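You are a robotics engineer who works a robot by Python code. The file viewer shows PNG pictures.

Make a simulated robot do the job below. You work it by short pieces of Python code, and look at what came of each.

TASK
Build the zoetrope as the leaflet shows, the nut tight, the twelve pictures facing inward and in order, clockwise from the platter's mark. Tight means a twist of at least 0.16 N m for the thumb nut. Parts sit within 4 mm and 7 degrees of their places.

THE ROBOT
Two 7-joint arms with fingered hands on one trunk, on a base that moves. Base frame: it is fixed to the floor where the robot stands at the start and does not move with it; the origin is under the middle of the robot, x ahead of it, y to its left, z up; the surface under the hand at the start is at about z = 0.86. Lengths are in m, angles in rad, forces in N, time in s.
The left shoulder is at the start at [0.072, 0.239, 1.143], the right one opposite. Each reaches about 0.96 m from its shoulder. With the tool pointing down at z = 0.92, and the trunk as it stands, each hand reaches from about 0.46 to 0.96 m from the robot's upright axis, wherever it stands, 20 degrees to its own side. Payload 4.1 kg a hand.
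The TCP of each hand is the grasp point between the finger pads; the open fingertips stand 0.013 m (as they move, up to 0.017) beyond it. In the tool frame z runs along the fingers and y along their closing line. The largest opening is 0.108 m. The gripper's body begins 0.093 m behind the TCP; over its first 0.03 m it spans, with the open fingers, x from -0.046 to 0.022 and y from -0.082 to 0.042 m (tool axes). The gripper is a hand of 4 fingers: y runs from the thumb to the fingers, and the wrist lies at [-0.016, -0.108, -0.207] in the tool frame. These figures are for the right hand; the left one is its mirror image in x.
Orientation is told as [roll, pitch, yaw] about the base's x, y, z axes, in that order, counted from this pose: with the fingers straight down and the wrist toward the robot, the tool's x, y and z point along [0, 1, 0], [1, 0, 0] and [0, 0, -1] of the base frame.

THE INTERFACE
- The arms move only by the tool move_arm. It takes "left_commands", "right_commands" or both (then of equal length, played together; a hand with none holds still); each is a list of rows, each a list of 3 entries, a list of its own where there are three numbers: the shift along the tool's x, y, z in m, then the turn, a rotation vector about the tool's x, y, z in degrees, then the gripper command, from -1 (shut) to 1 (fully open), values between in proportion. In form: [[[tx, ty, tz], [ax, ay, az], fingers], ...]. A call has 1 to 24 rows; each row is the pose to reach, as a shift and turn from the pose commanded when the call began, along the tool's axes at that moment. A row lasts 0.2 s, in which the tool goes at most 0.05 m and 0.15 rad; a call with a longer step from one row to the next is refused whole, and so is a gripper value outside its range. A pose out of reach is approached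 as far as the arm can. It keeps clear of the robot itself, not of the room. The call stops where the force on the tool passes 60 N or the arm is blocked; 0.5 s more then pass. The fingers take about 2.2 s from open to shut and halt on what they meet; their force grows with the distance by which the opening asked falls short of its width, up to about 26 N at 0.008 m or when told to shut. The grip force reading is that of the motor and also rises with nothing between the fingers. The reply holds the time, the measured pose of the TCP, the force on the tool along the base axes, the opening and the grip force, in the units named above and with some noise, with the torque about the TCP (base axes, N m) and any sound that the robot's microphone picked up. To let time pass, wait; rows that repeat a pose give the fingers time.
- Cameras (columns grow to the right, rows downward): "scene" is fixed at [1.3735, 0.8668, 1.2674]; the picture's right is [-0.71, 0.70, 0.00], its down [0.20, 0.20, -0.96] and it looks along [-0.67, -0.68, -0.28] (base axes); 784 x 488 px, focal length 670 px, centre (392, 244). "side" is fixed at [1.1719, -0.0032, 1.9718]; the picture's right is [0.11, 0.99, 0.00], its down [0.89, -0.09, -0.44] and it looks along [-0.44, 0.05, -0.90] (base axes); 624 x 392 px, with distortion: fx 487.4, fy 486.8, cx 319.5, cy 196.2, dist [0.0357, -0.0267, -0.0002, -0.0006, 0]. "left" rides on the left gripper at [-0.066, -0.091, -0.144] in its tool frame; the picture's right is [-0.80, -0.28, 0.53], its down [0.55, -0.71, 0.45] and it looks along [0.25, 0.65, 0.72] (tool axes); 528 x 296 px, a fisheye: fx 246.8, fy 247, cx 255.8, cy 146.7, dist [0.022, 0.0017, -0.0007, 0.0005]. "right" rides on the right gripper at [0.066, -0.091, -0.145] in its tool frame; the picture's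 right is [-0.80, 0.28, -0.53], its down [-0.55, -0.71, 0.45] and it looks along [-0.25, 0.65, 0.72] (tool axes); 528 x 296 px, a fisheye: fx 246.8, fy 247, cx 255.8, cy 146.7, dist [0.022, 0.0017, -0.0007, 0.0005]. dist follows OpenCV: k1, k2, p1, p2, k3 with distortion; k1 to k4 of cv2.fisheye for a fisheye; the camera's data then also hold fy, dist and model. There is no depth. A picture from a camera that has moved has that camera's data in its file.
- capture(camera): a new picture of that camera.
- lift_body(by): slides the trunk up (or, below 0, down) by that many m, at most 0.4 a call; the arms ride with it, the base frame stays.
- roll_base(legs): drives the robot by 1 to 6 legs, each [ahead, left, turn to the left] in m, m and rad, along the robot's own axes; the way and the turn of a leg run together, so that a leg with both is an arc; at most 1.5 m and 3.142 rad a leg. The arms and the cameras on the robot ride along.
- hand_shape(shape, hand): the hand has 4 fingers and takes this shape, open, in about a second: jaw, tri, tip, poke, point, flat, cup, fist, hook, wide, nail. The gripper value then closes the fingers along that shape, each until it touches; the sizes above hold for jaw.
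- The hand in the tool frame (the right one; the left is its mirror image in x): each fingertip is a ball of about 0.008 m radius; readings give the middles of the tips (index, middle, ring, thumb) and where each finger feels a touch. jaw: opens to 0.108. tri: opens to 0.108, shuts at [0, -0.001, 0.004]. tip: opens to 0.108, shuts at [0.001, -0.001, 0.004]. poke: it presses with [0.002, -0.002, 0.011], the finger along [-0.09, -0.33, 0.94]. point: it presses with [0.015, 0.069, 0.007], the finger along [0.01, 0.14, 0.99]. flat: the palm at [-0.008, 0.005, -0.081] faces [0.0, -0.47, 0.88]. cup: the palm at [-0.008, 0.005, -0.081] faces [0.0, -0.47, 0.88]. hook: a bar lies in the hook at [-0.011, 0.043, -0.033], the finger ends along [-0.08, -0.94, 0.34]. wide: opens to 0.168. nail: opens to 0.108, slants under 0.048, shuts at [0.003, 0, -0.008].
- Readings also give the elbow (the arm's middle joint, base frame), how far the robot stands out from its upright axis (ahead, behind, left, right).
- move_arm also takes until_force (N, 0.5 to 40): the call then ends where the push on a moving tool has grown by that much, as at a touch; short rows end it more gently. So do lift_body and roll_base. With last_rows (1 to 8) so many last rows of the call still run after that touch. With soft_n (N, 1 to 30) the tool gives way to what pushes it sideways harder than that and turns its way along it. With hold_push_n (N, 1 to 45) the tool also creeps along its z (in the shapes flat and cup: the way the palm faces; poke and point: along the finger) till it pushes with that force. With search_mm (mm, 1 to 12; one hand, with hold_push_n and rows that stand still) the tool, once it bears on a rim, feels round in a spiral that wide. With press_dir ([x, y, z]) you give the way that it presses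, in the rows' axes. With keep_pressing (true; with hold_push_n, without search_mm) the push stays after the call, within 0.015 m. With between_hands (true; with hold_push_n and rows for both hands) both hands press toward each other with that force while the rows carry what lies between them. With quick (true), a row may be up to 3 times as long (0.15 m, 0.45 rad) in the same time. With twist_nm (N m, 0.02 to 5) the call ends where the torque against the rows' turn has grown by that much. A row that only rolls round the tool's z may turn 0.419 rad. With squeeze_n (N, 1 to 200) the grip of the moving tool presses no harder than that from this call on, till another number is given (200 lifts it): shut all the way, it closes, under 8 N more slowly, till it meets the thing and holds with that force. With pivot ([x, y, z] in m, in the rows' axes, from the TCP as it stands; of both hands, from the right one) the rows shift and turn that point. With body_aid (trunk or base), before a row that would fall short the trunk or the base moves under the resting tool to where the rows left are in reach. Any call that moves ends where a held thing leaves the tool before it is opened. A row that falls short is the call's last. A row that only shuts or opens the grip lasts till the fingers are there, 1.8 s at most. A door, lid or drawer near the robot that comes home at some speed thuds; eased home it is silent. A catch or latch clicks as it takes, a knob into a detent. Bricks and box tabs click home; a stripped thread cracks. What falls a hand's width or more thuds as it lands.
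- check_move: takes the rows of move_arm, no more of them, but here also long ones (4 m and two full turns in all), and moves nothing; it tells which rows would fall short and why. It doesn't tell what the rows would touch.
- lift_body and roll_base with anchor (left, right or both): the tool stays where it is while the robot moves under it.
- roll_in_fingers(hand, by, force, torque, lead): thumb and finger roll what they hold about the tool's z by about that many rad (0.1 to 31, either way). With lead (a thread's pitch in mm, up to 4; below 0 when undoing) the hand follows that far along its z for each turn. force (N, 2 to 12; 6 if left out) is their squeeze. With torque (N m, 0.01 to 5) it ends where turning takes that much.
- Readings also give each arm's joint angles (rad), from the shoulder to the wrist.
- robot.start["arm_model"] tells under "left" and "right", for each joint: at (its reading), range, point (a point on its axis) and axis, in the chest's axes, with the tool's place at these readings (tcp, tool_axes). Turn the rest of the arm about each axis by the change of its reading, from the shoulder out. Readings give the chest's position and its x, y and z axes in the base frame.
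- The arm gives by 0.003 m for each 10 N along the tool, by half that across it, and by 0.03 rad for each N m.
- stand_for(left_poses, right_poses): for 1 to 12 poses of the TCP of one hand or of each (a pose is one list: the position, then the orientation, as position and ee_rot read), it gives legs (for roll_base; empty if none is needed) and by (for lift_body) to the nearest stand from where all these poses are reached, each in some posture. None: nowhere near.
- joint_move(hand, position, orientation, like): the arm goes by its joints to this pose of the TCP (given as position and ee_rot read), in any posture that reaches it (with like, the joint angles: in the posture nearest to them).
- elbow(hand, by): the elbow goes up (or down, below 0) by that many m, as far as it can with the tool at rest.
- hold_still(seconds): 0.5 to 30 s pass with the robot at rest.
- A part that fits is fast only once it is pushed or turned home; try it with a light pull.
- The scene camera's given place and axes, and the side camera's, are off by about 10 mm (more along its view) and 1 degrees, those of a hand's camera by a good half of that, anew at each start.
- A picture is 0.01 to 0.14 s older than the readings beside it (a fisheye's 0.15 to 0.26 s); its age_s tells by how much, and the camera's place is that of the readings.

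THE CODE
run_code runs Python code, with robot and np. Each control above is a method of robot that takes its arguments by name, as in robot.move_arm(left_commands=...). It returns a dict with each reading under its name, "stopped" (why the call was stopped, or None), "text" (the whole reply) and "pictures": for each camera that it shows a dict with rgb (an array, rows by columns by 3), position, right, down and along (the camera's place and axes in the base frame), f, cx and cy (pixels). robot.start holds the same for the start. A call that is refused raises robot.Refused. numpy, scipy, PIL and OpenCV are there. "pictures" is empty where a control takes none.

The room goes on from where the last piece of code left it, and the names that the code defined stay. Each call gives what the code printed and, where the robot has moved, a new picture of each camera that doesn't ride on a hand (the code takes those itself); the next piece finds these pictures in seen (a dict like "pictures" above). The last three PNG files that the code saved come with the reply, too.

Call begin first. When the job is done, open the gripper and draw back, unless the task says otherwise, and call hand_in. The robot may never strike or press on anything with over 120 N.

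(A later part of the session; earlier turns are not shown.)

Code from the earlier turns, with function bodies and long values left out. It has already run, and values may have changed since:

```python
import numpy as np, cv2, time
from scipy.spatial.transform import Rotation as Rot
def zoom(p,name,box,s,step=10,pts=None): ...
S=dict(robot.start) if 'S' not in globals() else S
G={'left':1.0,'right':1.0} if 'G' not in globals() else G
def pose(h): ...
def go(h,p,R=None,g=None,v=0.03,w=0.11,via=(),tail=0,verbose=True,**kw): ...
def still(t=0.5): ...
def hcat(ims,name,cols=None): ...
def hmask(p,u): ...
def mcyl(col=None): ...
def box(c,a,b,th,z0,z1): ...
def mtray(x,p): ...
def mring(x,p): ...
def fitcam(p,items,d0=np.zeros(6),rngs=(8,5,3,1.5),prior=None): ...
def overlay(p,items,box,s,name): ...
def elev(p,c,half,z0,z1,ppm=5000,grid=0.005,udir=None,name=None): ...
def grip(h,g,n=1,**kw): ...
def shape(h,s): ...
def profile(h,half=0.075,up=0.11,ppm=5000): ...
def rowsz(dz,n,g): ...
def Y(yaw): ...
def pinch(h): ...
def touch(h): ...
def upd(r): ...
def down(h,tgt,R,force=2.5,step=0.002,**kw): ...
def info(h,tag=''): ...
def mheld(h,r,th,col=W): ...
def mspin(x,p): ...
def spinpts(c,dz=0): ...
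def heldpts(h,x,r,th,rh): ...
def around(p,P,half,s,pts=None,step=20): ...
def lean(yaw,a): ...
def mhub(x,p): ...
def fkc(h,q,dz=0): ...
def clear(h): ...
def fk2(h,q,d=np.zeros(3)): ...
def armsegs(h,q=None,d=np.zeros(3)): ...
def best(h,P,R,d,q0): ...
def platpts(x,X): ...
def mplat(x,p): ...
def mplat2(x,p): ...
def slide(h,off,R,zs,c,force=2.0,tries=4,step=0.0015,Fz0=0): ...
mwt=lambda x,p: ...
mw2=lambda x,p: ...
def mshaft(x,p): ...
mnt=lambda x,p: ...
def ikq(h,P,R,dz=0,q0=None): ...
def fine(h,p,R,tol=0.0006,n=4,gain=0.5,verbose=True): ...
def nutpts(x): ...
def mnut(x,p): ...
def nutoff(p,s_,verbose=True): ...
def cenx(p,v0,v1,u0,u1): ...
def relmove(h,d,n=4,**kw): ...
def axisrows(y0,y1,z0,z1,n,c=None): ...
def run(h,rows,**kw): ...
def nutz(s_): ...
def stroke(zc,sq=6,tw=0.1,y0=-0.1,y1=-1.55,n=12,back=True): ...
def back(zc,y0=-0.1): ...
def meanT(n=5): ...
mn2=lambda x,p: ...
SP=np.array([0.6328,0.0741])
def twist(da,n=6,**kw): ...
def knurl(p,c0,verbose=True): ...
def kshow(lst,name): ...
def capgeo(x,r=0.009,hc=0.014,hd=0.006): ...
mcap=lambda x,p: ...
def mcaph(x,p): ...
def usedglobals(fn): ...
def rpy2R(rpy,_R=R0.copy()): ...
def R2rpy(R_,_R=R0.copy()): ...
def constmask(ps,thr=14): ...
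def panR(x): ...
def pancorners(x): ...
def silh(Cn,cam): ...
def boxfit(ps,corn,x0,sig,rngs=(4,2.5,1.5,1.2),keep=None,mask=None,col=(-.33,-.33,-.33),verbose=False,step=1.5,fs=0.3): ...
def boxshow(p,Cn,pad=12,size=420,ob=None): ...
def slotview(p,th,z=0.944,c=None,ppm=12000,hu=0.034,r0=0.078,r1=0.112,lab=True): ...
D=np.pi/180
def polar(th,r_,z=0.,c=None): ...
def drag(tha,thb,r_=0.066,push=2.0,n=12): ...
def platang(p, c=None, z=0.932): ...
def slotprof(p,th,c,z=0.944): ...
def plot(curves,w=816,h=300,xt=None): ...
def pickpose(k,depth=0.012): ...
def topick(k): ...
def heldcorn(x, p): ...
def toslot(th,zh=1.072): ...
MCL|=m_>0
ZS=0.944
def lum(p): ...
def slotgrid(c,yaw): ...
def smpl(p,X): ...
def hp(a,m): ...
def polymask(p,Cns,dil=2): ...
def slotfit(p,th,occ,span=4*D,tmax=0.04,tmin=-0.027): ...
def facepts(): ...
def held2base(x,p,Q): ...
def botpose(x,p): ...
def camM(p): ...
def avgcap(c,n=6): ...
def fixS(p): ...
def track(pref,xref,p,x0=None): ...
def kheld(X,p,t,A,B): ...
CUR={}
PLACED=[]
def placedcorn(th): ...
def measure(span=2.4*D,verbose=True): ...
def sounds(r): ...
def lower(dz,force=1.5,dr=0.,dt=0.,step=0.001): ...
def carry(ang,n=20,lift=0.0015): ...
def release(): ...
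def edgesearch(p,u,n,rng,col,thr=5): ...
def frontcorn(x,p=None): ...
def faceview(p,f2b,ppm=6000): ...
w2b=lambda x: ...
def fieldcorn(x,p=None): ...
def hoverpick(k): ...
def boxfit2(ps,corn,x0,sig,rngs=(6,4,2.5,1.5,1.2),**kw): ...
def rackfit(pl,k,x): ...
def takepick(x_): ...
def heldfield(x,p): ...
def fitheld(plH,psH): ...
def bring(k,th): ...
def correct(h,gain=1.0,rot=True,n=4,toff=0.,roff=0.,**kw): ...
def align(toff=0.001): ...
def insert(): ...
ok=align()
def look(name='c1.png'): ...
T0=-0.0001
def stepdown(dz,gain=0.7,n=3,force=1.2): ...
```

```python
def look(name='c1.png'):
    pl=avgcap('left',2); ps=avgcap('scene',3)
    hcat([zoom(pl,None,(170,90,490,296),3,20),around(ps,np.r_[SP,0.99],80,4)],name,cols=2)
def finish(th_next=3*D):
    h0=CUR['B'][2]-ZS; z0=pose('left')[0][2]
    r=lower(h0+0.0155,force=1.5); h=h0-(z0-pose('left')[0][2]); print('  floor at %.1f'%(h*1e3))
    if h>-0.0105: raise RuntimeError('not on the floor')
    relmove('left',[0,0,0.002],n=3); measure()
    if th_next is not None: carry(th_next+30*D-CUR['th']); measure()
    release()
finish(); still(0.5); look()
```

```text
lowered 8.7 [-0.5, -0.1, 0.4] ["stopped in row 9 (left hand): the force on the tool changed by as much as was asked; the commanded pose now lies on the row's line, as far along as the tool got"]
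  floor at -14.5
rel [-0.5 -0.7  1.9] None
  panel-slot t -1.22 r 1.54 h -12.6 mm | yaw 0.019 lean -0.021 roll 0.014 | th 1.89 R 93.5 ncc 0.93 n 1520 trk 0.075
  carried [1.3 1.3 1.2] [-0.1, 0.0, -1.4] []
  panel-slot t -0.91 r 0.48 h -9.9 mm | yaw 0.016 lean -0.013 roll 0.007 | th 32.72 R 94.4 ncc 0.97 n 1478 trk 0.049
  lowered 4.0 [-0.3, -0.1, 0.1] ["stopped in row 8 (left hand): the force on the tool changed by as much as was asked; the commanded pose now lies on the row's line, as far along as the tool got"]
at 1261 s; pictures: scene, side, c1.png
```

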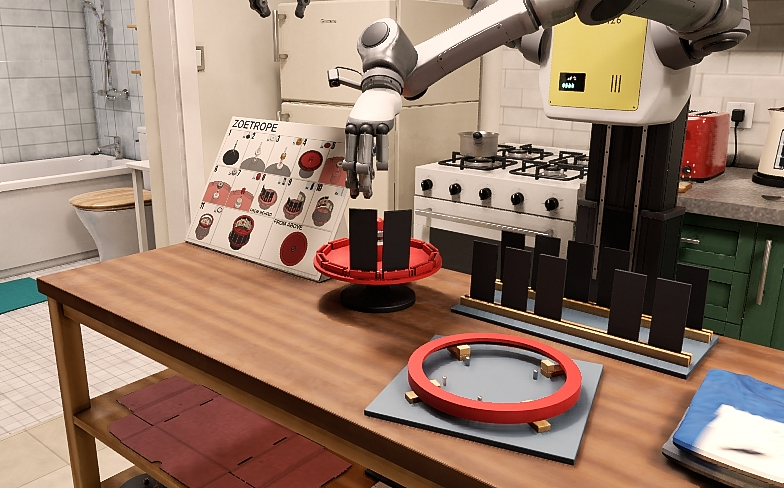

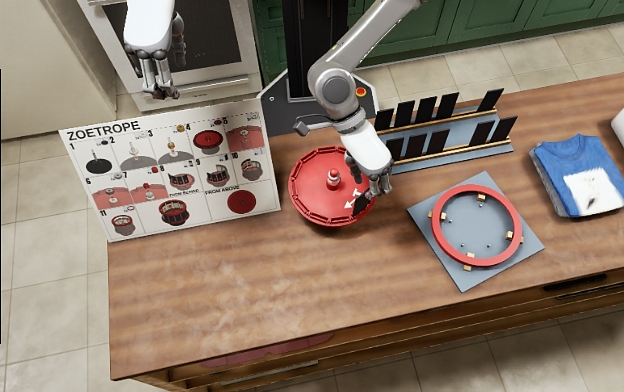

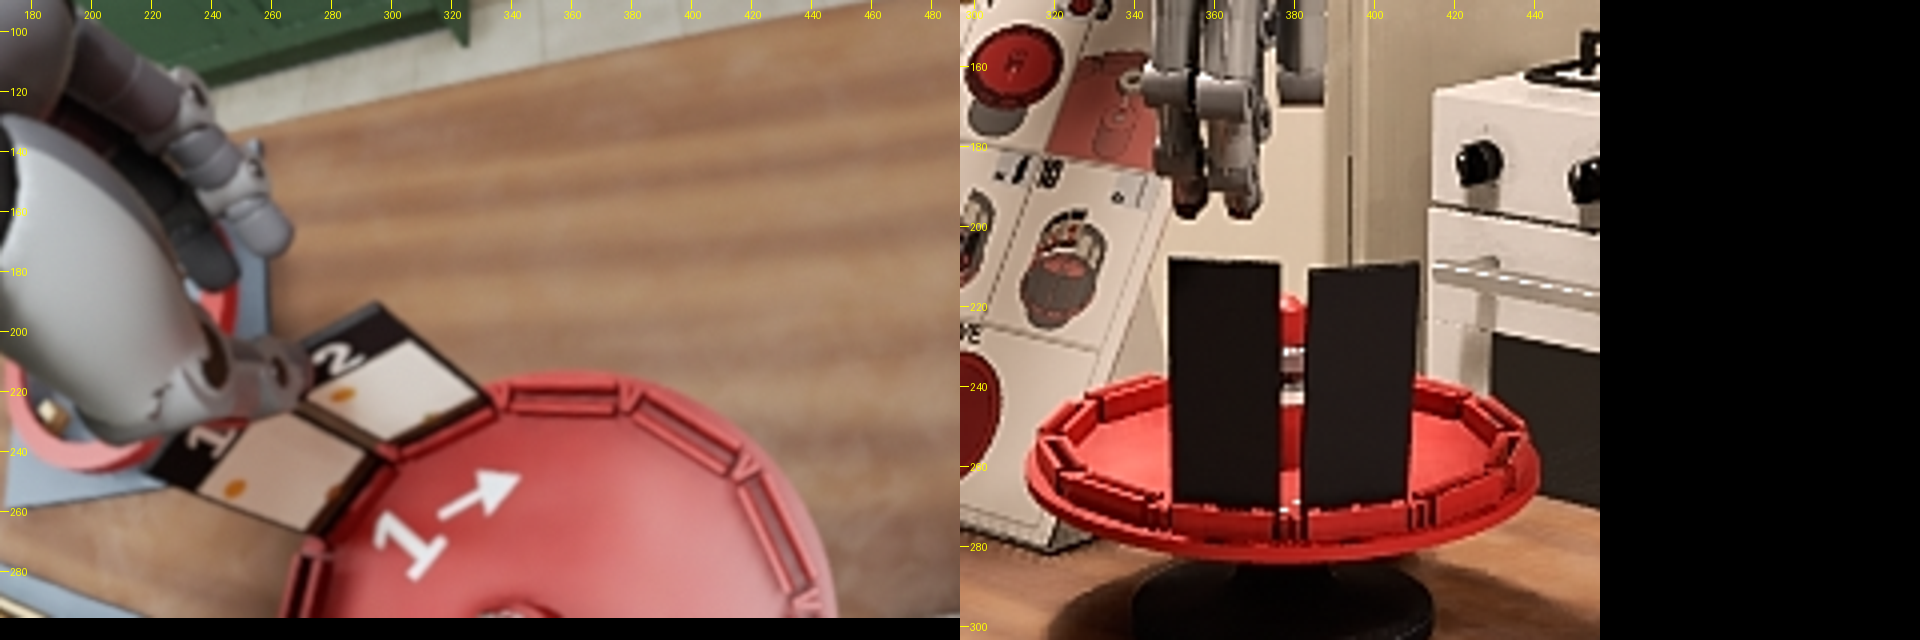

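```python
T0=-0.0003
def align(toff=0.001):
    correct(0.113,n=5,toff=toff,roff=0.001); measure()
    if abs(CUR['e'][0]-toff)>0.0017: correct(0.113,n=4,toff=toff,roff=0.001); measure()
    correct(0.014,n=18,toff=toff,roff=0.0005,rot=False); measure(); correct(0.003,n=6,toff=T0); measure()
def enter():
    for tr in range(5):
        roll0=CUR['x'][5]; caught=False
        for i in range(14):
            h=CUR['B'][2]-ZS; e=CUR['e']
            if CUR['score']<0.8: raise RuntimeError('slot fit doubtful')
            if h<-0.0058: return True
            good=abs(e[0]-T0)<0.0005 and abs(e[1])<0.0015
            if h>0.0008: dz=min(0.003,h+0.0002)
            elif good: dz=0.0022
            elif h>-0.002: dz=0.0003
            else: dz=0.001
            r=stepdown(dz)
            if r['stopped'] or abs(CUR['x'][5]-roll0)>0.014:
                if CUR['B'][2]-ZS<-0.0075: return True
                caught=True; break
        print('  caught' if caught else '  slow', np.round(CUR['x'][3:6],3))
        correct(0.0005,rot=False,n=4,toff=CUR['e'][0]); measure(); correct(0.001,rot=True,n=5,toff=T0); measure()
    raise RuntimeError('no entry')
def dopanel(k,th_next=3*D):
    x_=hoverpick(k); takepick(x_); bring(k,3*D); measure(span=6*D); align(0.001 if k<12 else 0.0); enter(); finish(th_next); still(0.5)
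    pl=avgcap('left',2); ps=avgcap('scene',3); ph=CUR['hov']
    hcat([boxshow(ph,fieldcorn(CUR['xr']),pad=35,size=620),zoom(pl,None,(180,90,386,296),3,20),around(ps,np.r_[SP,0.99],77,4)],'p%d.png'%k,cols=3)
dopanel(3)
```

```text
panel 3 shift [-5.7 -1.1] lean -0.065 n 93 q [1.562, 1.047, -2.112, 2.367, 0.417, -1.21, 2.201]
fine left [ 1.   0.9 -0.3] rot 0.007 n 1 t 1269.7
  grip [-0.06, -0.05, 0.2] 7.8 [[-0.0104, 0.0016, 0.0038], [0.0095, 0.0008, 0.0044], None, [-0.002, -0.0035, 0.003]]
  lifted [0.0, 0.3, -2.0] []
  held [-0.0018 -0.0023  0.0077  0.0098  0.062   0.0217  0.0434] 81 0.05 q [1.909, 0.386, -2.009, 1.18, 1.475, -0.834, 1.408]
  panel-slot t -1.57 r 2.28 h 121.7 mm | yaw 0.021 lean 0.021 roll 0.021 | th 2.54 R 94.6 ncc 0.97 n 4112 trk 0.016
  panel-slot t 2.98 r 1.40 h 112.4 mm | yaw -0.006 lean -0.002 roll -0.013 | th 3.49 R 94.5 ncc 0.97 n 3960 trk 0.019
  panel-slot t 0.39 r 0.27 h 112.9 mm | yaw -0.001 lean 0.007 roll 0.003 | th 3.39 R 93.9 ncc 0.97 n 4051 trk 0.018
  panel-slot t 2.43 r 1.50 h 14.3 mm | yaw -0.029 lean 0.002 roll -0.017 | th 3.22 R 94.6 ncc 0.94 n 3581 trk 0.022
  panel-slot t -1.73 r -0.96 h 1.2 mm | yaw 0.003 lean 0.017 roll 0.002 | th 3.08 R 93.9 ncc 0.97 n 2208 trk 0.022
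  lowered 0.6 [0.1, -0.7, 0.5] []
  panel-slot t -0.63 r 0.59 h 0.6 mm | yaw 0.015 lean 0.001 roll 0.004 | th 2.17 R 93.0 ncc 0.96 n 2441 trk 0.020
  lowered 1.9 [-0.5, 0.2, -0.2] []
  panel-slot t -0.09 r -0.88 h -1.0 mm | yaw 0.017 lean 0.010 roll 0.002 | th 3.01 R 95.0 ncc 0.97 n 1904 trk 0.020
  lowered 3.3 [0.7, 0.3, 0.2] []
  panel-slot t -0.71 r 1.47 h -4.6 mm | yaw 0.020 lean 0.004 roll 0.004 | th 2.65 R 93.7 ncc 0.96 n 2092 trk 0.026
  lowered 1.3 [-0.8, -0.1, -0.3] []
  panel-slot t -0.46 r 1.51 h -5.7 mm | yaw 0.021 lean -0.008 roll 0.001 | th 3.36 R 94.8 ncc 0.96 n 1924 trk 0.024
  lowered -0.2 [0.5, 1.0, 0.4] []
  panel-slot t -0.15 r 0.47 h -5.5 mm | yaw 0.016 lean -0.020 roll 0.002 | th 3.09 R 93.8 ncc 0.96 n 1864 trk 0.024
  lowered 3.6 [-0.3, 0.3, 0.0] []
  panel-slot t -0.55 r 1.27 h -9.0 mm | yaw 0.012 lean -0.028 roll 0.010 | th 3.27 R 93.1 ncc 0.95 n 1688 trk 0.032
  lowered 5.2 [0.8, 0.2, 0.1] []
  floor at -14.2
rel [0.4 1.  0.3] None
  panel-slot t -1.23 r 2.56 h -13.7 mm | yaw 0.015 lean -0.040 roll 0.014 | th 2.96 R 94.5 ncc 0.96 n 1467 trk 0.084
  carried [-0.9 -2.5  1.6] [-0.4, 0.5, -0.4] []
  panel-slot t -0.93 r 1.35 h -10.6 mm | yaw 0.020 lean -0.039 roll 0.005 | th 31.98 R 93.8 ncc 0.96 n 1541 trk 0.048
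  lowered 4.3 [-0.4, 0.0, 1.4] ["stopped in row 7 (left hand): the force on the tool changed by as much as was asked; the commanded pose now lies on the row's line, as far along as the tool got"]
at 1317 s; pictures: scene, side, p3.png
```

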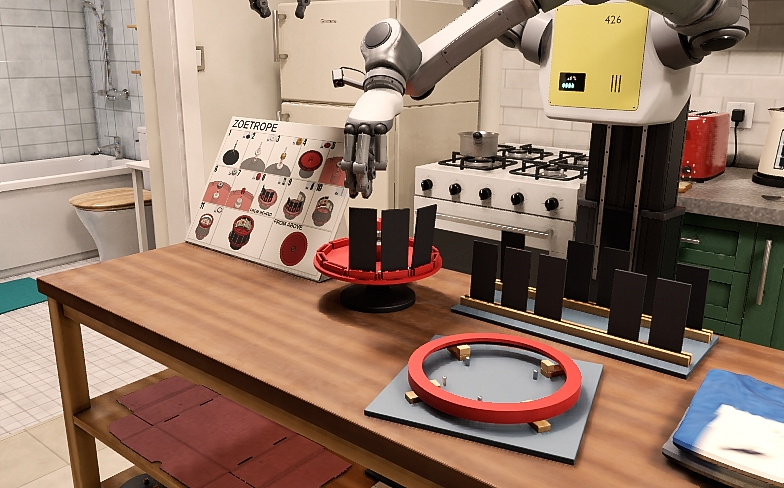

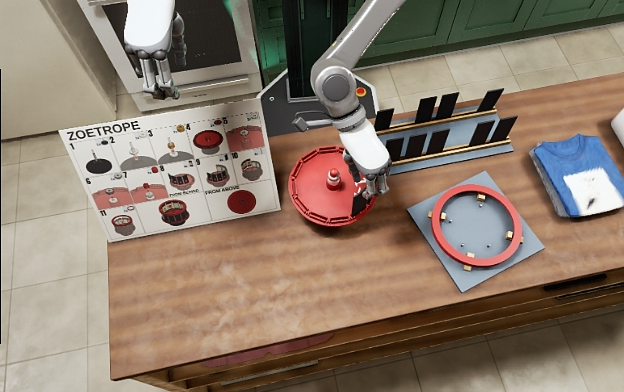

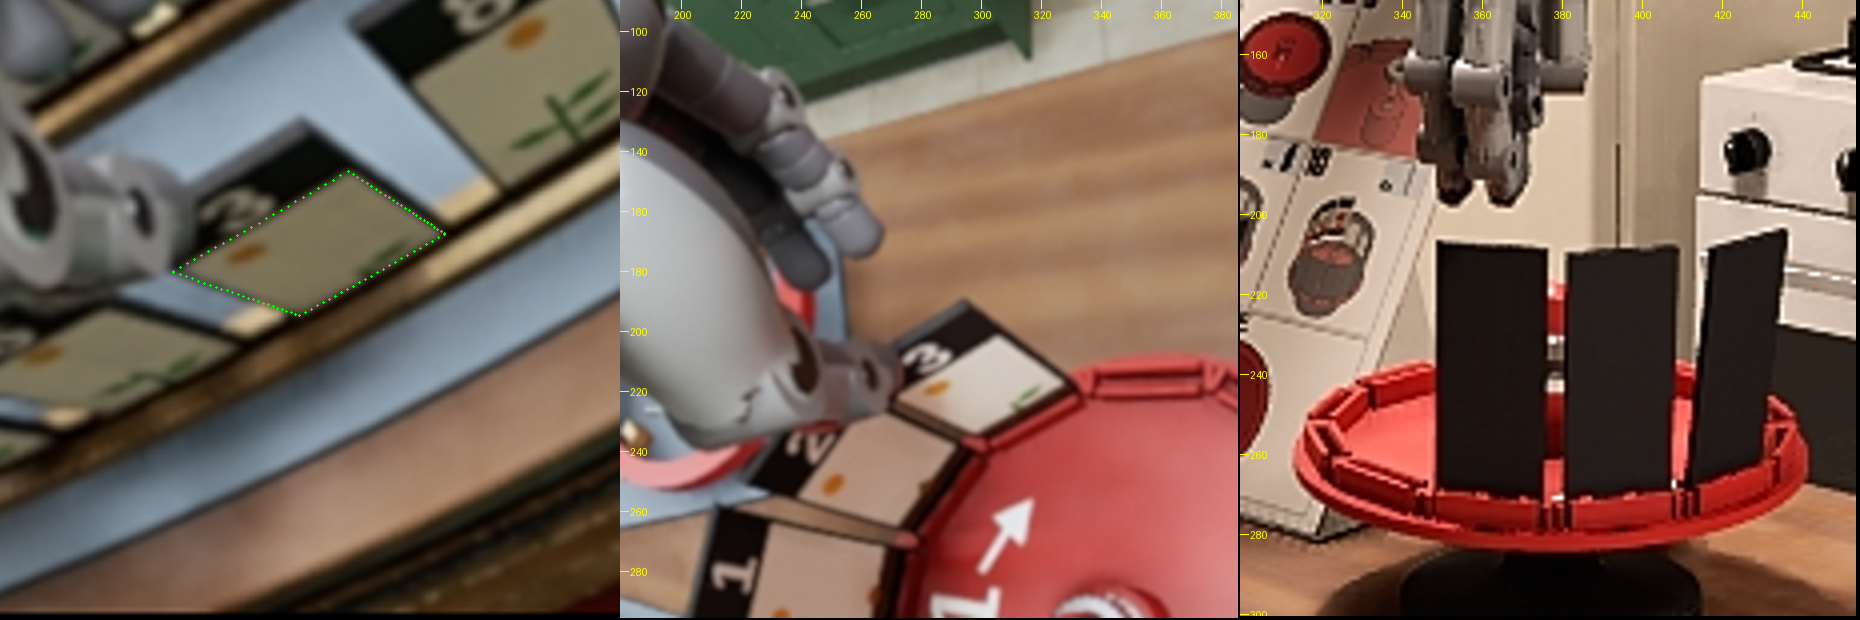

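```python
def stepdown(dz,gain=0.7,n=3,force=1.2):
    e=CUR['e']; h=CUR['B'][2]-ZS
    r=lower(dz,force=force,dt=-gain*(e[0]-T0)*(1 if h>-0.004 else 0.4),dr=-0.5*e[1]*(h>-0.002),step=dz/n*1.001); measure(); return r
def fixelbow():
    q=S['left_joint angles']
    if q[2]<-1.75:
        r=upd(robot.elbow(hand='left',by=-min(0.15,0.22*(-1.5-q[2])))); print('  elbow',q,'->',S['left_joint angles'],S['left_elbow'],clear('left'))
Pn,Rn=pose('left'); go('left',Pn+[0,0,0.04],Rn,v=0.015); print(S['left_elbow']); fixelbow()
dopanel(4)
```

```text
left t 1317.7 p [0.7106, 0.1251, 1.1123] rot [0.015, -0.069, 0.587] F [0.2, 0.1, -0.4] T [-0.01, -0.01, 0.0] w 0.0249 gf 0.0 stop: None
[0.3796, 0.2846, 1.4219]
  elbow [1.866, 0.321, -2.066, 1.208, 1.436, -1.14, 1.932] -> [1.525, 0.356, -1.454, 1.162, 0.925, -1.518, 1.759] [0.3957, 0.3291, 1.3149] [0.468 0.468 0.201 0.201 0.253]
panel 4 shift [-2.   0.4] lean -0.066 n 94 q [1.201, 1.035, -1.536, 2.091, 0.586, -1.248, 1.716]
fine left [-0.3 -0.5 -0.6] rot 0.002 n 1 t 1327.0
  grip [0.61, 0.3, 0.17] 8.4 [[-0.01, -0.0006, 0.0036], [0.0101, 0.0005, 0.0035], None, [-0.0009, -0.0037, 0.0031]]
  lifted [-0.3, 0.4, 0.7] []
  held [-0.0005 -0.0011  0.0079 -0.076   0.0853 -0.0141  0.0438] 81 0.03 q [1.606, 0.412, -1.421, 1.161, 1.049, -1.203, 1.262]
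  panel-slot t 1.28 r -3.45 h 120.9 mm | yaw -0.052 lean 0.047 roll -0.010 | th 1.81 R 94.2 ncc 0.97 n 4145 trk 0.015
  panel-slot t 0.30 r 0.35 h 113.2 mm | yaw -0.008 lean 0.001 roll 0.003 | th 2.63 R 94.0 ncc 0.97 n 4005 trk 0.019
  panel-slot t 0.14 r 2.00 h 14.4 mm | yaw 0.013 lean -0.003 roll 0.007 | th 1.72 R 93.1 ncc 0.95 n 3834 trk 0.027
  panel-slot t 0.75 r 0.28 h 4.0 mm | yaw 0.003 lean -0.008 roll 0.001 | th 1.73 R 93.2 ncc 0.96 n 2588 trk 0.030
  lowered 4.0 [-0.9, -0.6, 0.4] []
  panel-slot t -10.02 r 7.52 h 0.6 mm | yaw -0.024 lean -0.070 roll 0.091 | th 1.20 R 92.6 ncc 0.64 n 3677 trk 0.077
  caught [-0.067  0.015  0.081]
  panel-slot t -9.39 r -1.17 h -0.2 mm | yaw -0.012 lean -0.060 roll 0.087 | th 1.17 R 93.9 ncc 0.86 n 2267 trk 0.070
  panel-slot t 0.20 r -1.37 h 1.2 mm | yaw 0.018 lean -0.004 roll -0.001 | th 0.89 R 95.0 ncc 0.79 n 1986 trk 0.067
Traceback (most recent call last):
  File "code146", line 9, in <module>
    dopanel(4)
    ~~~~~~~^^^
  File "code145", line 26, in dopanel
    x_=hoverpick(k); takepick(x_); bring(k,3*D); measure(span=6*D); align(0.001 if k<12 else 0.0); enter(); finish(th_next); still(0.5)
                                                                                                   ~~~~~^^
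  File "code145", line 11, in enter
    if CUR['score']<0.8: raise RuntimeError('slot fit doubtful')
                         ^^^^^^^^^^^^^^^^^^^^^^^^^^^^^^^^^^^^^^^
RuntimeError: slot fit doubtful
at 1352 s; pictures: scene, side
```

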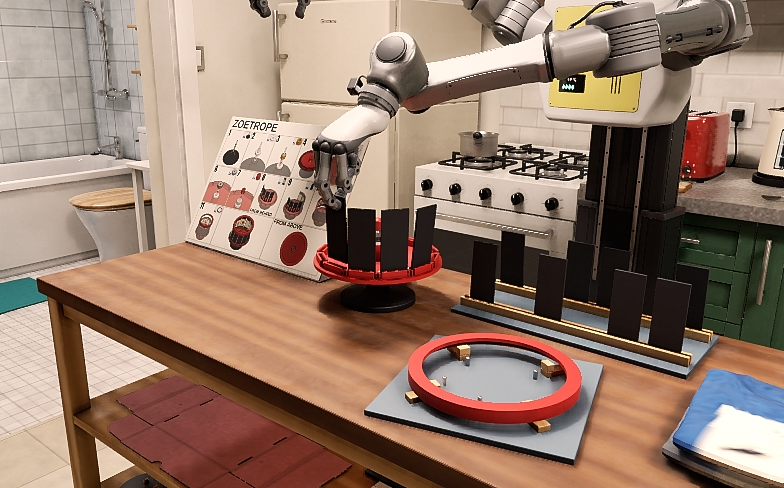

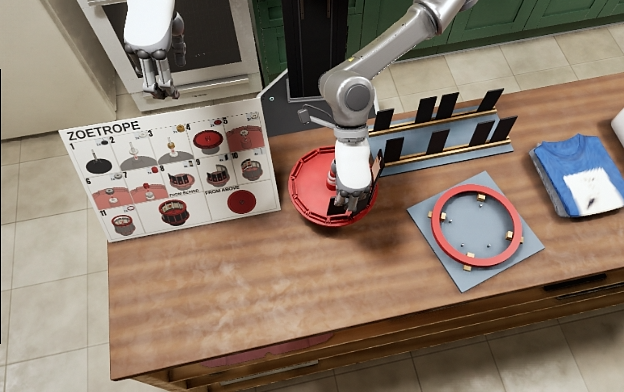

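```python
pl=avgcap('left',3); ps=avgcap('scene',3); print(S['left_position'],S['left_ee_rot'],S['left_contact_force'],touch('left'))
print(np.round(CUR['xref'][:6],4),np.round(CUR['x'][:6],4))
xt=track(CUR['ref'],CUR['xref'],pl,CUR['xref']); print(np.round(xt[:6],4),track.rms)
hcat([boxshow(CUR['ref'],heldcorn(CUR['xref'],CUR['ref']),pad=25,size=640),boxshow(pl,heldcorn(xt,pl),pad=25,size=640),around(ps,np.r_[SP,0.99],80,4)],'c1.png',cols=3)
```

```text
[0.7274, 0.0792, 1.0471] [-0.074, -0.021, 0.101] [0.1, -0.9, -0.8] [[-0.0091, -0.0011, 0.0045], [0.009, 0.0, 0.0032], None, [-0.0016, -0.005, 0.0032]]
[-0.0005 -0.0011  0.0079 -0.076   0.0853 -0.0141] [-0.0016 -0.0042  0.0079 -0.0653  0.0223  0.0712]
[ 0.0002 -0.003   0.0079 -0.0372  0.1288  0.0108] 0.027266041060674925
at 1352 s; pictures: c1.png
```

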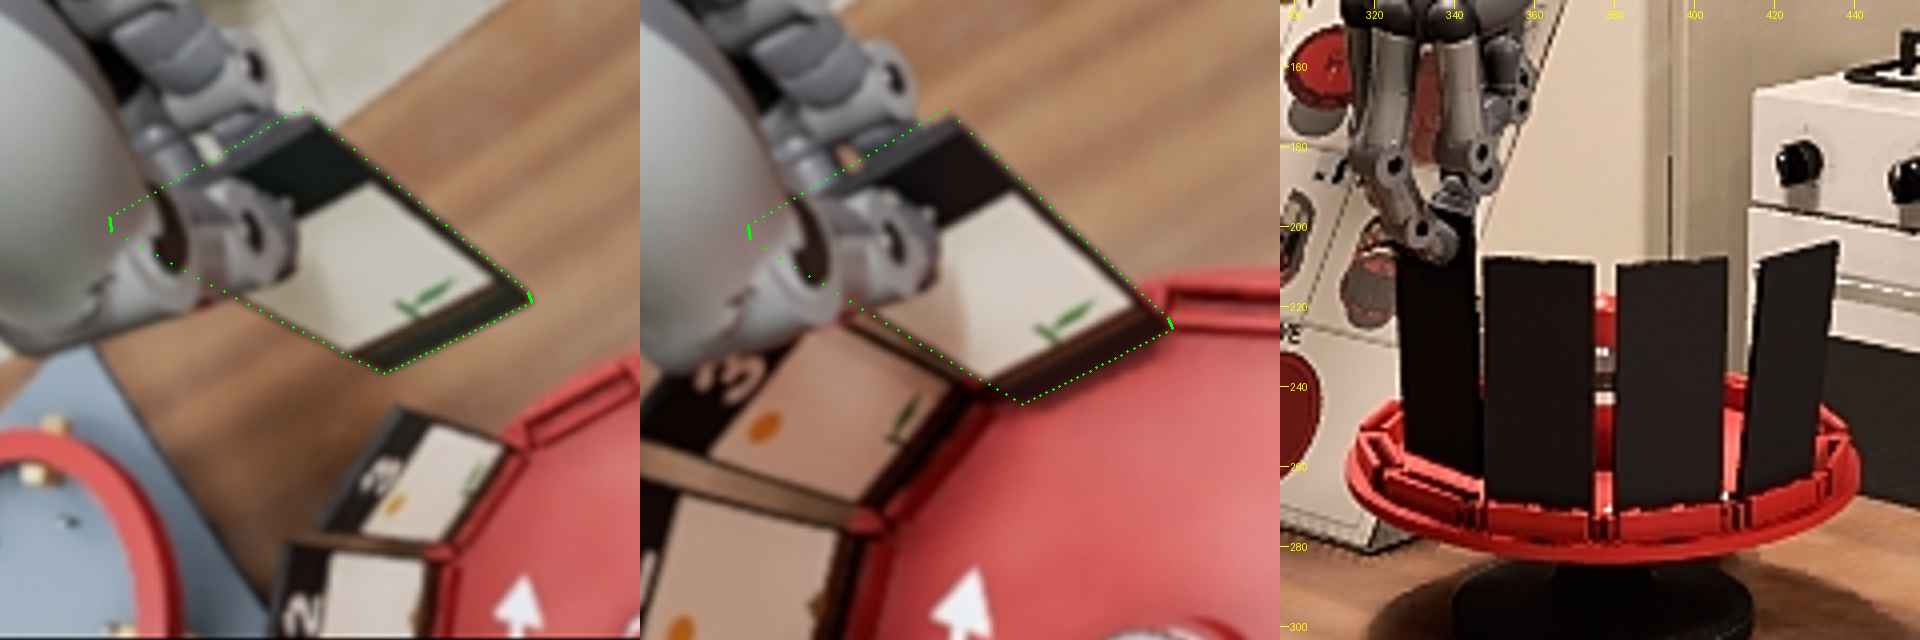

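```python
_track=track
def track2(p):
    best_=None
    starts=[CUR['x'],CUR['xref']]
    for i,x0 in enumerate(starts+[CUR['xref']+np.r_[0,0,0,0,a,b,0,0,0] for a,b in((0.04,0),(-0.04,0),(0,0.03),(0,-0.03))]):
        x=_track(CUR['ref'],CUR['xref'],p,x0)
        if best_ is None or track.rms<best_[0]: best_=(track.rms,x)
        if i>=1 and best_[0]<0.04: break
    track.rms=best_[0]; return best_[1]
def measure(span=2.4*D,verbose=True):
    still(0.5); p=avgcap('left',3); x=track2(p); CUR['x']=x; CUR['p']=p; CUR.setdefault('hist',[]).append(p); CUR['hist']=CUR['hist'][-12:]
    B,yb,up=botpose(x,p); k=CUR['k']; th=CUR['th']
    occ=[heldcorn(x,p)]+[placedcorn(th+(k-j)*30*D) for j in PLACED if (k-j)%12 in(1,11)]
    c,yw,s,n=slotfit(p,th,occ,span=span); th=np.arctan2(c[1]-SP[1],c[0]-SP[0]); CUR.update(th=th,c=c,yw=yw,B=B,yb=yb,up=up,score=s)
    er=np.array([np.cos(yw),np.sin(yw)]); et=np.array([np.sin(yw),-np.cos(yw)]); e=B[:2]-c; CUR['e']=np.array([e@et,e@er]); CUR['et']=et; CUR['er']=er
    if verbose: print('  t %.2f r %.2f h %.1f | yaw %.3f lean %.3f roll %.3f | th %.2f R %.1f ncc %.2f trk %.3f'%(e@et*1e3,e@er*1e3,(B[2]-ZS)*1e3,yb-yw,up[:2]@er,up[:2]@et,th/D,np.hypot(*(c-SP))*1e3,s,track.rms))
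    if (track.rms>0.05 and B[2]-ZS>-0.006) or s<0.82: raise RuntimeError('measure doubtful')
    return CUR['e']
relmove('left',[0,-0.001,0.016],n=8)
CUR['x']=xt
measure(span=5*D); print(np.round(CUR['x'][:6],4))
hcat([boxshow(CUR['p'],heldcorn(CUR['x'],CUR['p']),pad=25,size=640),around(avgcap('scene',2),np.r_[SP,0.99],80,4)],'c1.png',cols=2)
```

```text
rel [ 0.5 -0.7 17.3] None
  t 5.51 r -8.58 h 19.0 | yaw 0.025 lean 0.076 roll -0.050 | th 1.66 R 94.4 ncc 0.77 trk 0.022
Traceback (most recent call last):
  File "code148", line 21, in <module>
    measure(span=5*D); print(np.round(CUR['x'][:6],4))
    ~~~~~~~^^^^^^^^^^
  File "code148", line 17, in measure
    if (track.rms>0.05 and B[2]-ZS>-0.006) or s<0.82: raise RuntimeError('measure doubtful')
                                                      ^^^^^^^^^^^^^^^^^^^^^^^^^^^^^^^^^^^^^^
RuntimeError: measure doubtful
at 1355 s; pictures: scene, side
```

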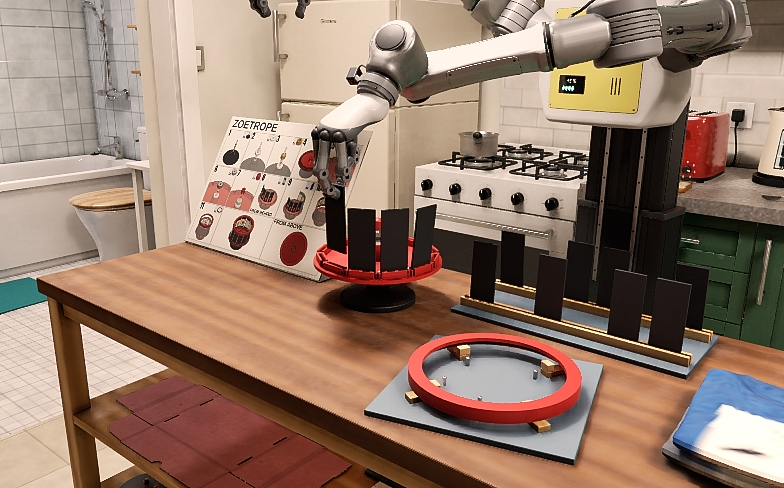

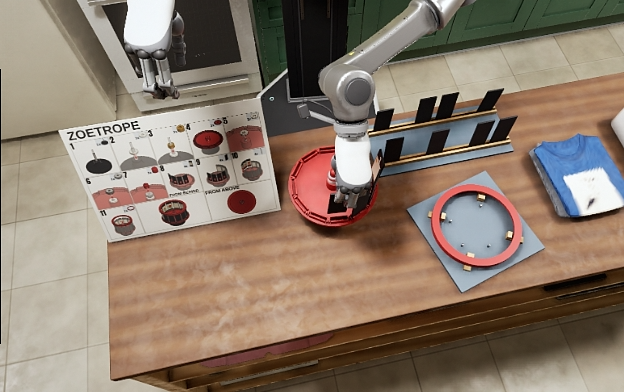

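```python
print(np.round(CUR['x'][:6],4))
correct(0.019,n=8,toff=0.001,roff=0.0005); measure(span=4*D)
print(np.round(CUR['x'][:6],4))
hcat([boxshow(CUR['p'],heldcorn(CUR['x'],CUR['p']),pad=25,size=640),boxshow(CUR['hist'][0],heldcorn(CUR['x'],CUR['hist'][0]),pad=25,size=640),around(avgcap('scene',2),np.r_[SP,0.99],80,4)],'c1.png',cols=3)
```

```text
[-0.0009 -0.0019  0.0079 -0.0606  0.1033  0.025 ]
  t 2.29 r 0.76 h 18.5 | yaw -0.012 lean -0.000 roll -0.014 | th 1.34 R 93.6 ncc 0.96 trk 0.023
[-0.0022 -0.0021  0.0079 -0.0655  0.1038  0.0182]
at 1357 s; pictures: scene, side, c1.png
```

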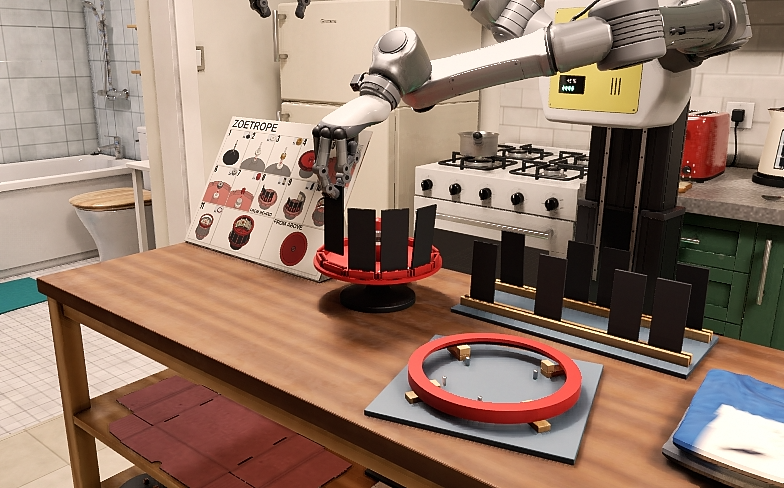

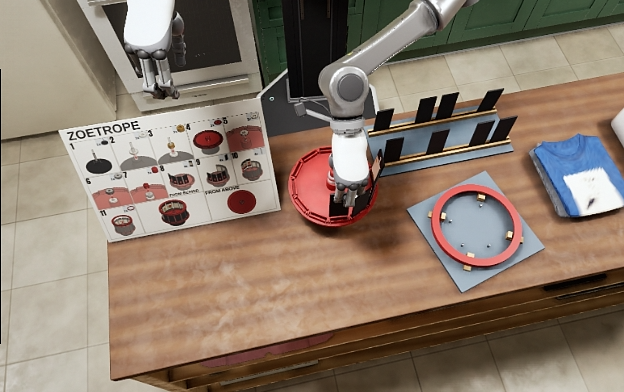

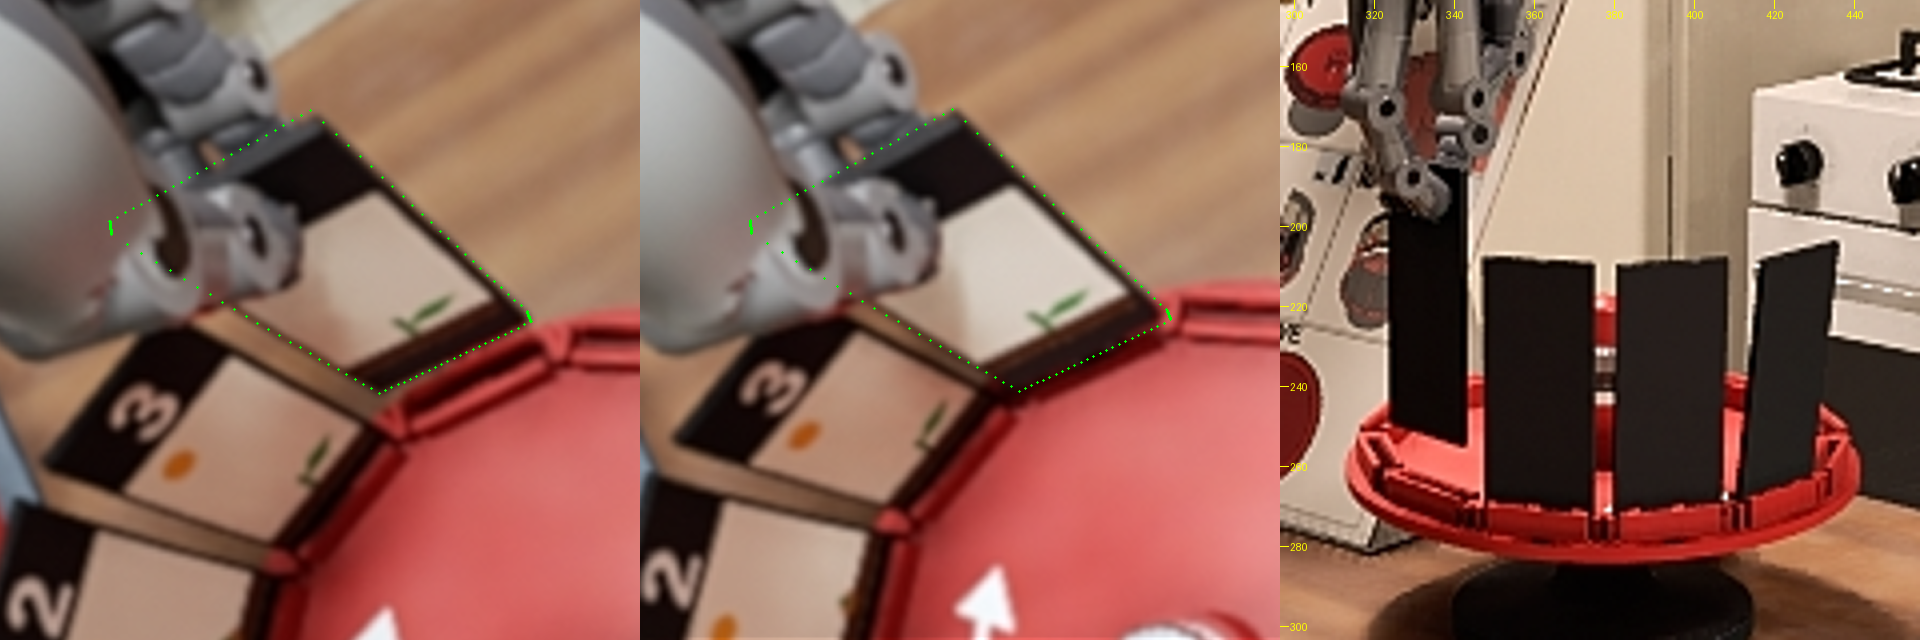

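```python
def fieldfit(p,x0,sz=0):
    return boxfit2([p],heldfield,x0,[.0015,.003,sz,.04,.06,.05,0,0,0],mask=MCL,col=(.33,.33,.33),step=1.0,rngs=(4,2.5,1.5,1.2))
bt=lambda x:np.round((x[:3]-panR(x)[:,2]*0.11)*1e3,2)
xf0=fieldfit(CUR['ref'],CUR['xref']); print('ref  outline',np.round(CUR['xref'][:6],4),bt(CUR['xref']),'\n     field  ',np.round(xf0[:6],4),bt(xf0),boxfit.n,boxfit.med)
p_=CUR['p']; xf=fieldfit(p_,CUR['xref']); print('now  track  ',np.round(CUR['x'][:6],4),bt(CUR['x']),'\n     field  ',np.round(xf[:6],4),bt(xf),boxfit.n,boxfit.med)
ps=avgcap('scene',3); ps['S']=p_['S']
xo=boxfit2([p_,ps],heldcorn,xf,[.002,.002,.002,.03,.04,.03,0,0,0],keep=kheld,mask=MCL,rngs=(2.5,1.5,1.2)); print('     outline+scene',np.round(xo[:6],4),bt(xo),boxfit.n,boxfit.med)
hcat([boxshow(p_,heldfield(xf,p_),pad=25,size=640),boxshow(p_,heldcorn(xf,p_),pad=25,size=640),boxshow(ps,heldcorn(xo,ps),pad=15,size=640)],'c1.png',cols=3)
```

```text
ref  outline [-0.0005 -0.0011  0.0079 -0.076   0.0853 -0.0141] [  -9.97   -1.96 -101.72] 
     field   [-0.0022 -0.0018  0.0079 -0.0796  0.0672 -0.0056] [  -9.64   -1.84 -101.88] 89 0.036958182926596354
now  track   [-0.0022 -0.0021  0.0079 -0.0655  0.1038  0.0182] [ -13.49    0.61 -101.52] 
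     field   [-0.004  -0.0028  0.0079 -0.0682  0.0844  0.0289] [ -13.07    1.02 -101.69] 90 0.047677079409272266
     outline+scene [-0.0024 -0.0021  0.0076 -0.0598  0.0975  0.025 ] [ -12.88    1.24 -101.89] 165 0.07169544486161403
at 1357 s; pictures: c1.png
```

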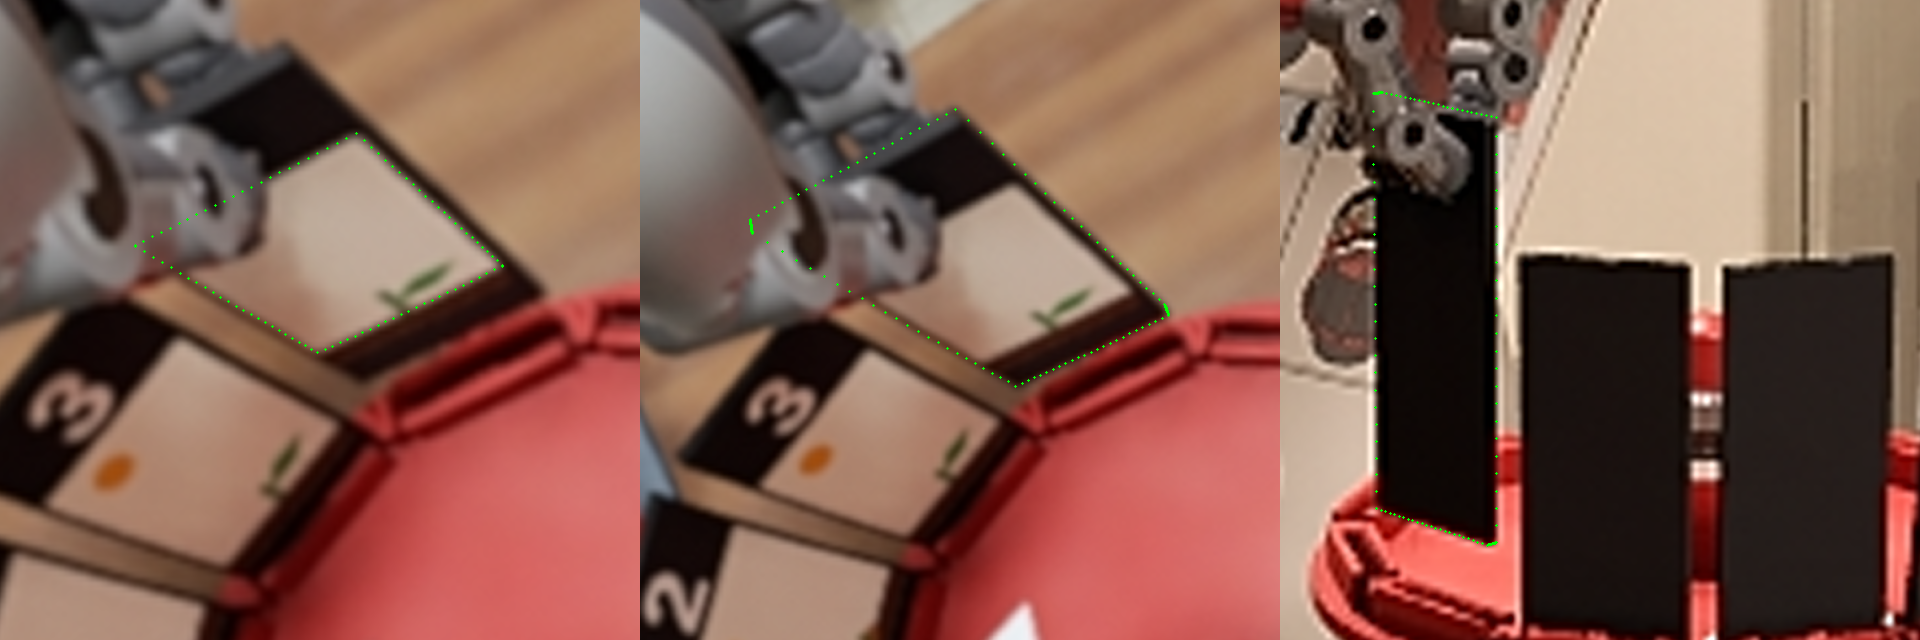

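```python
def track2(p):
    if CUR.get('offk')!=CUR['k']:
        CUR['off']=CUR['xref']-fieldfit(CUR['ref'],CUR['xref']); CUR['offk']=CUR['k']
    best_=None
    for x0 in (CUR['x'],CUR['xref']):
        x=fieldfit(p,x0-CUR['off']); q=(boxfit.n>=72)*1.0-boxfit.med
        if best_ is None or q>best_[0]: best_=(q,x,boxfit.n,boxfit.med)
        if q>0.92: break
    track.rms=best_[3]/3 if best_[2]>=72 else 0.099
    return best_[1]+CUR['off']
measure(); correct(0.003,n=7,toff=T0); measure(); enter(); finish(); still(0.5); look()
```

```text
t 1.96 r 0.65 h 18.5 | yaw -0.011 lean -0.000 roll -0.012 | th 1.29 R 93.6 ncc 0.96 trk 0.014
  t 0.20 r 0.73 h 2.7 | yaw -0.007 lean 0.001 roll -0.004 | th 1.47 R 93.6 ncc 0.96 trk 0.015
  lowered 3.0 [-0.8, 0.9, 0.0] []
  t 0.13 r 0.05 h -0.3 | yaw -0.002 lean 0.010 roll -0.004 | th 1.23 R 94.2 ncc 0.95 trk 0.013
  lowered 2.4 [-0.2, 0.5, -0.8] []
  t 0.52 r -0.53 h -2.5 | yaw -0.004 lean 0.016 roll -0.012 | th 1.44 R 93.3 ncc 0.96 trk 0.012
  lowered 1.2 [0.3, -0.2, -0.9] []
  t -0.31 r 0.32 h -3.8 | yaw -0.008 lean 0.002 roll -0.011 | th 1.52 R 94.6 ncc 0.95 trk 0.013
  lowered 3.1 [0.0, -0.2, 0.4] []
  t -0.53 r 0.88 h -6.6 | yaw -0.004 lean -0.005 roll -0.010 | th 1.37 R 95.0 ncc 0.95 trk 0.011
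  lowered 7.7 [0.2, -0.3, -0.1] ["stopped in row 9 (left hand): the force on the tool changed by as much as was asked; the commanded pose now lies on the row's line, as far along as the tool got"]
  floor at -14.3
rel [-0.3 -0.1  2.6] None
  t -0.49 r 1.14 h -11.9 | yaw -0.014 lean -0.007 roll -0.011 | th 1.53 R 93.2 ncc 0.95 trk 0.015
  carried [-0.2  1.3  1. ] [-0.5, 0.0, 0.6] []
  t -0.64 r 0.79 h -9.1 | yaw -0.002 lean 0.006 roll -0.022 | th 32.31 R 94.5 ncc 0.96 trk 0.012
  lowered 4.0 [-0.2, -0.2, 0.3] ["stopped in row 9 (left hand): the force on the tool changed by as much as was asked; the commanded pose now lies on the row's line, as far along as the tool got"]
at 1383 s; pictures: scene, side, c1.png
```

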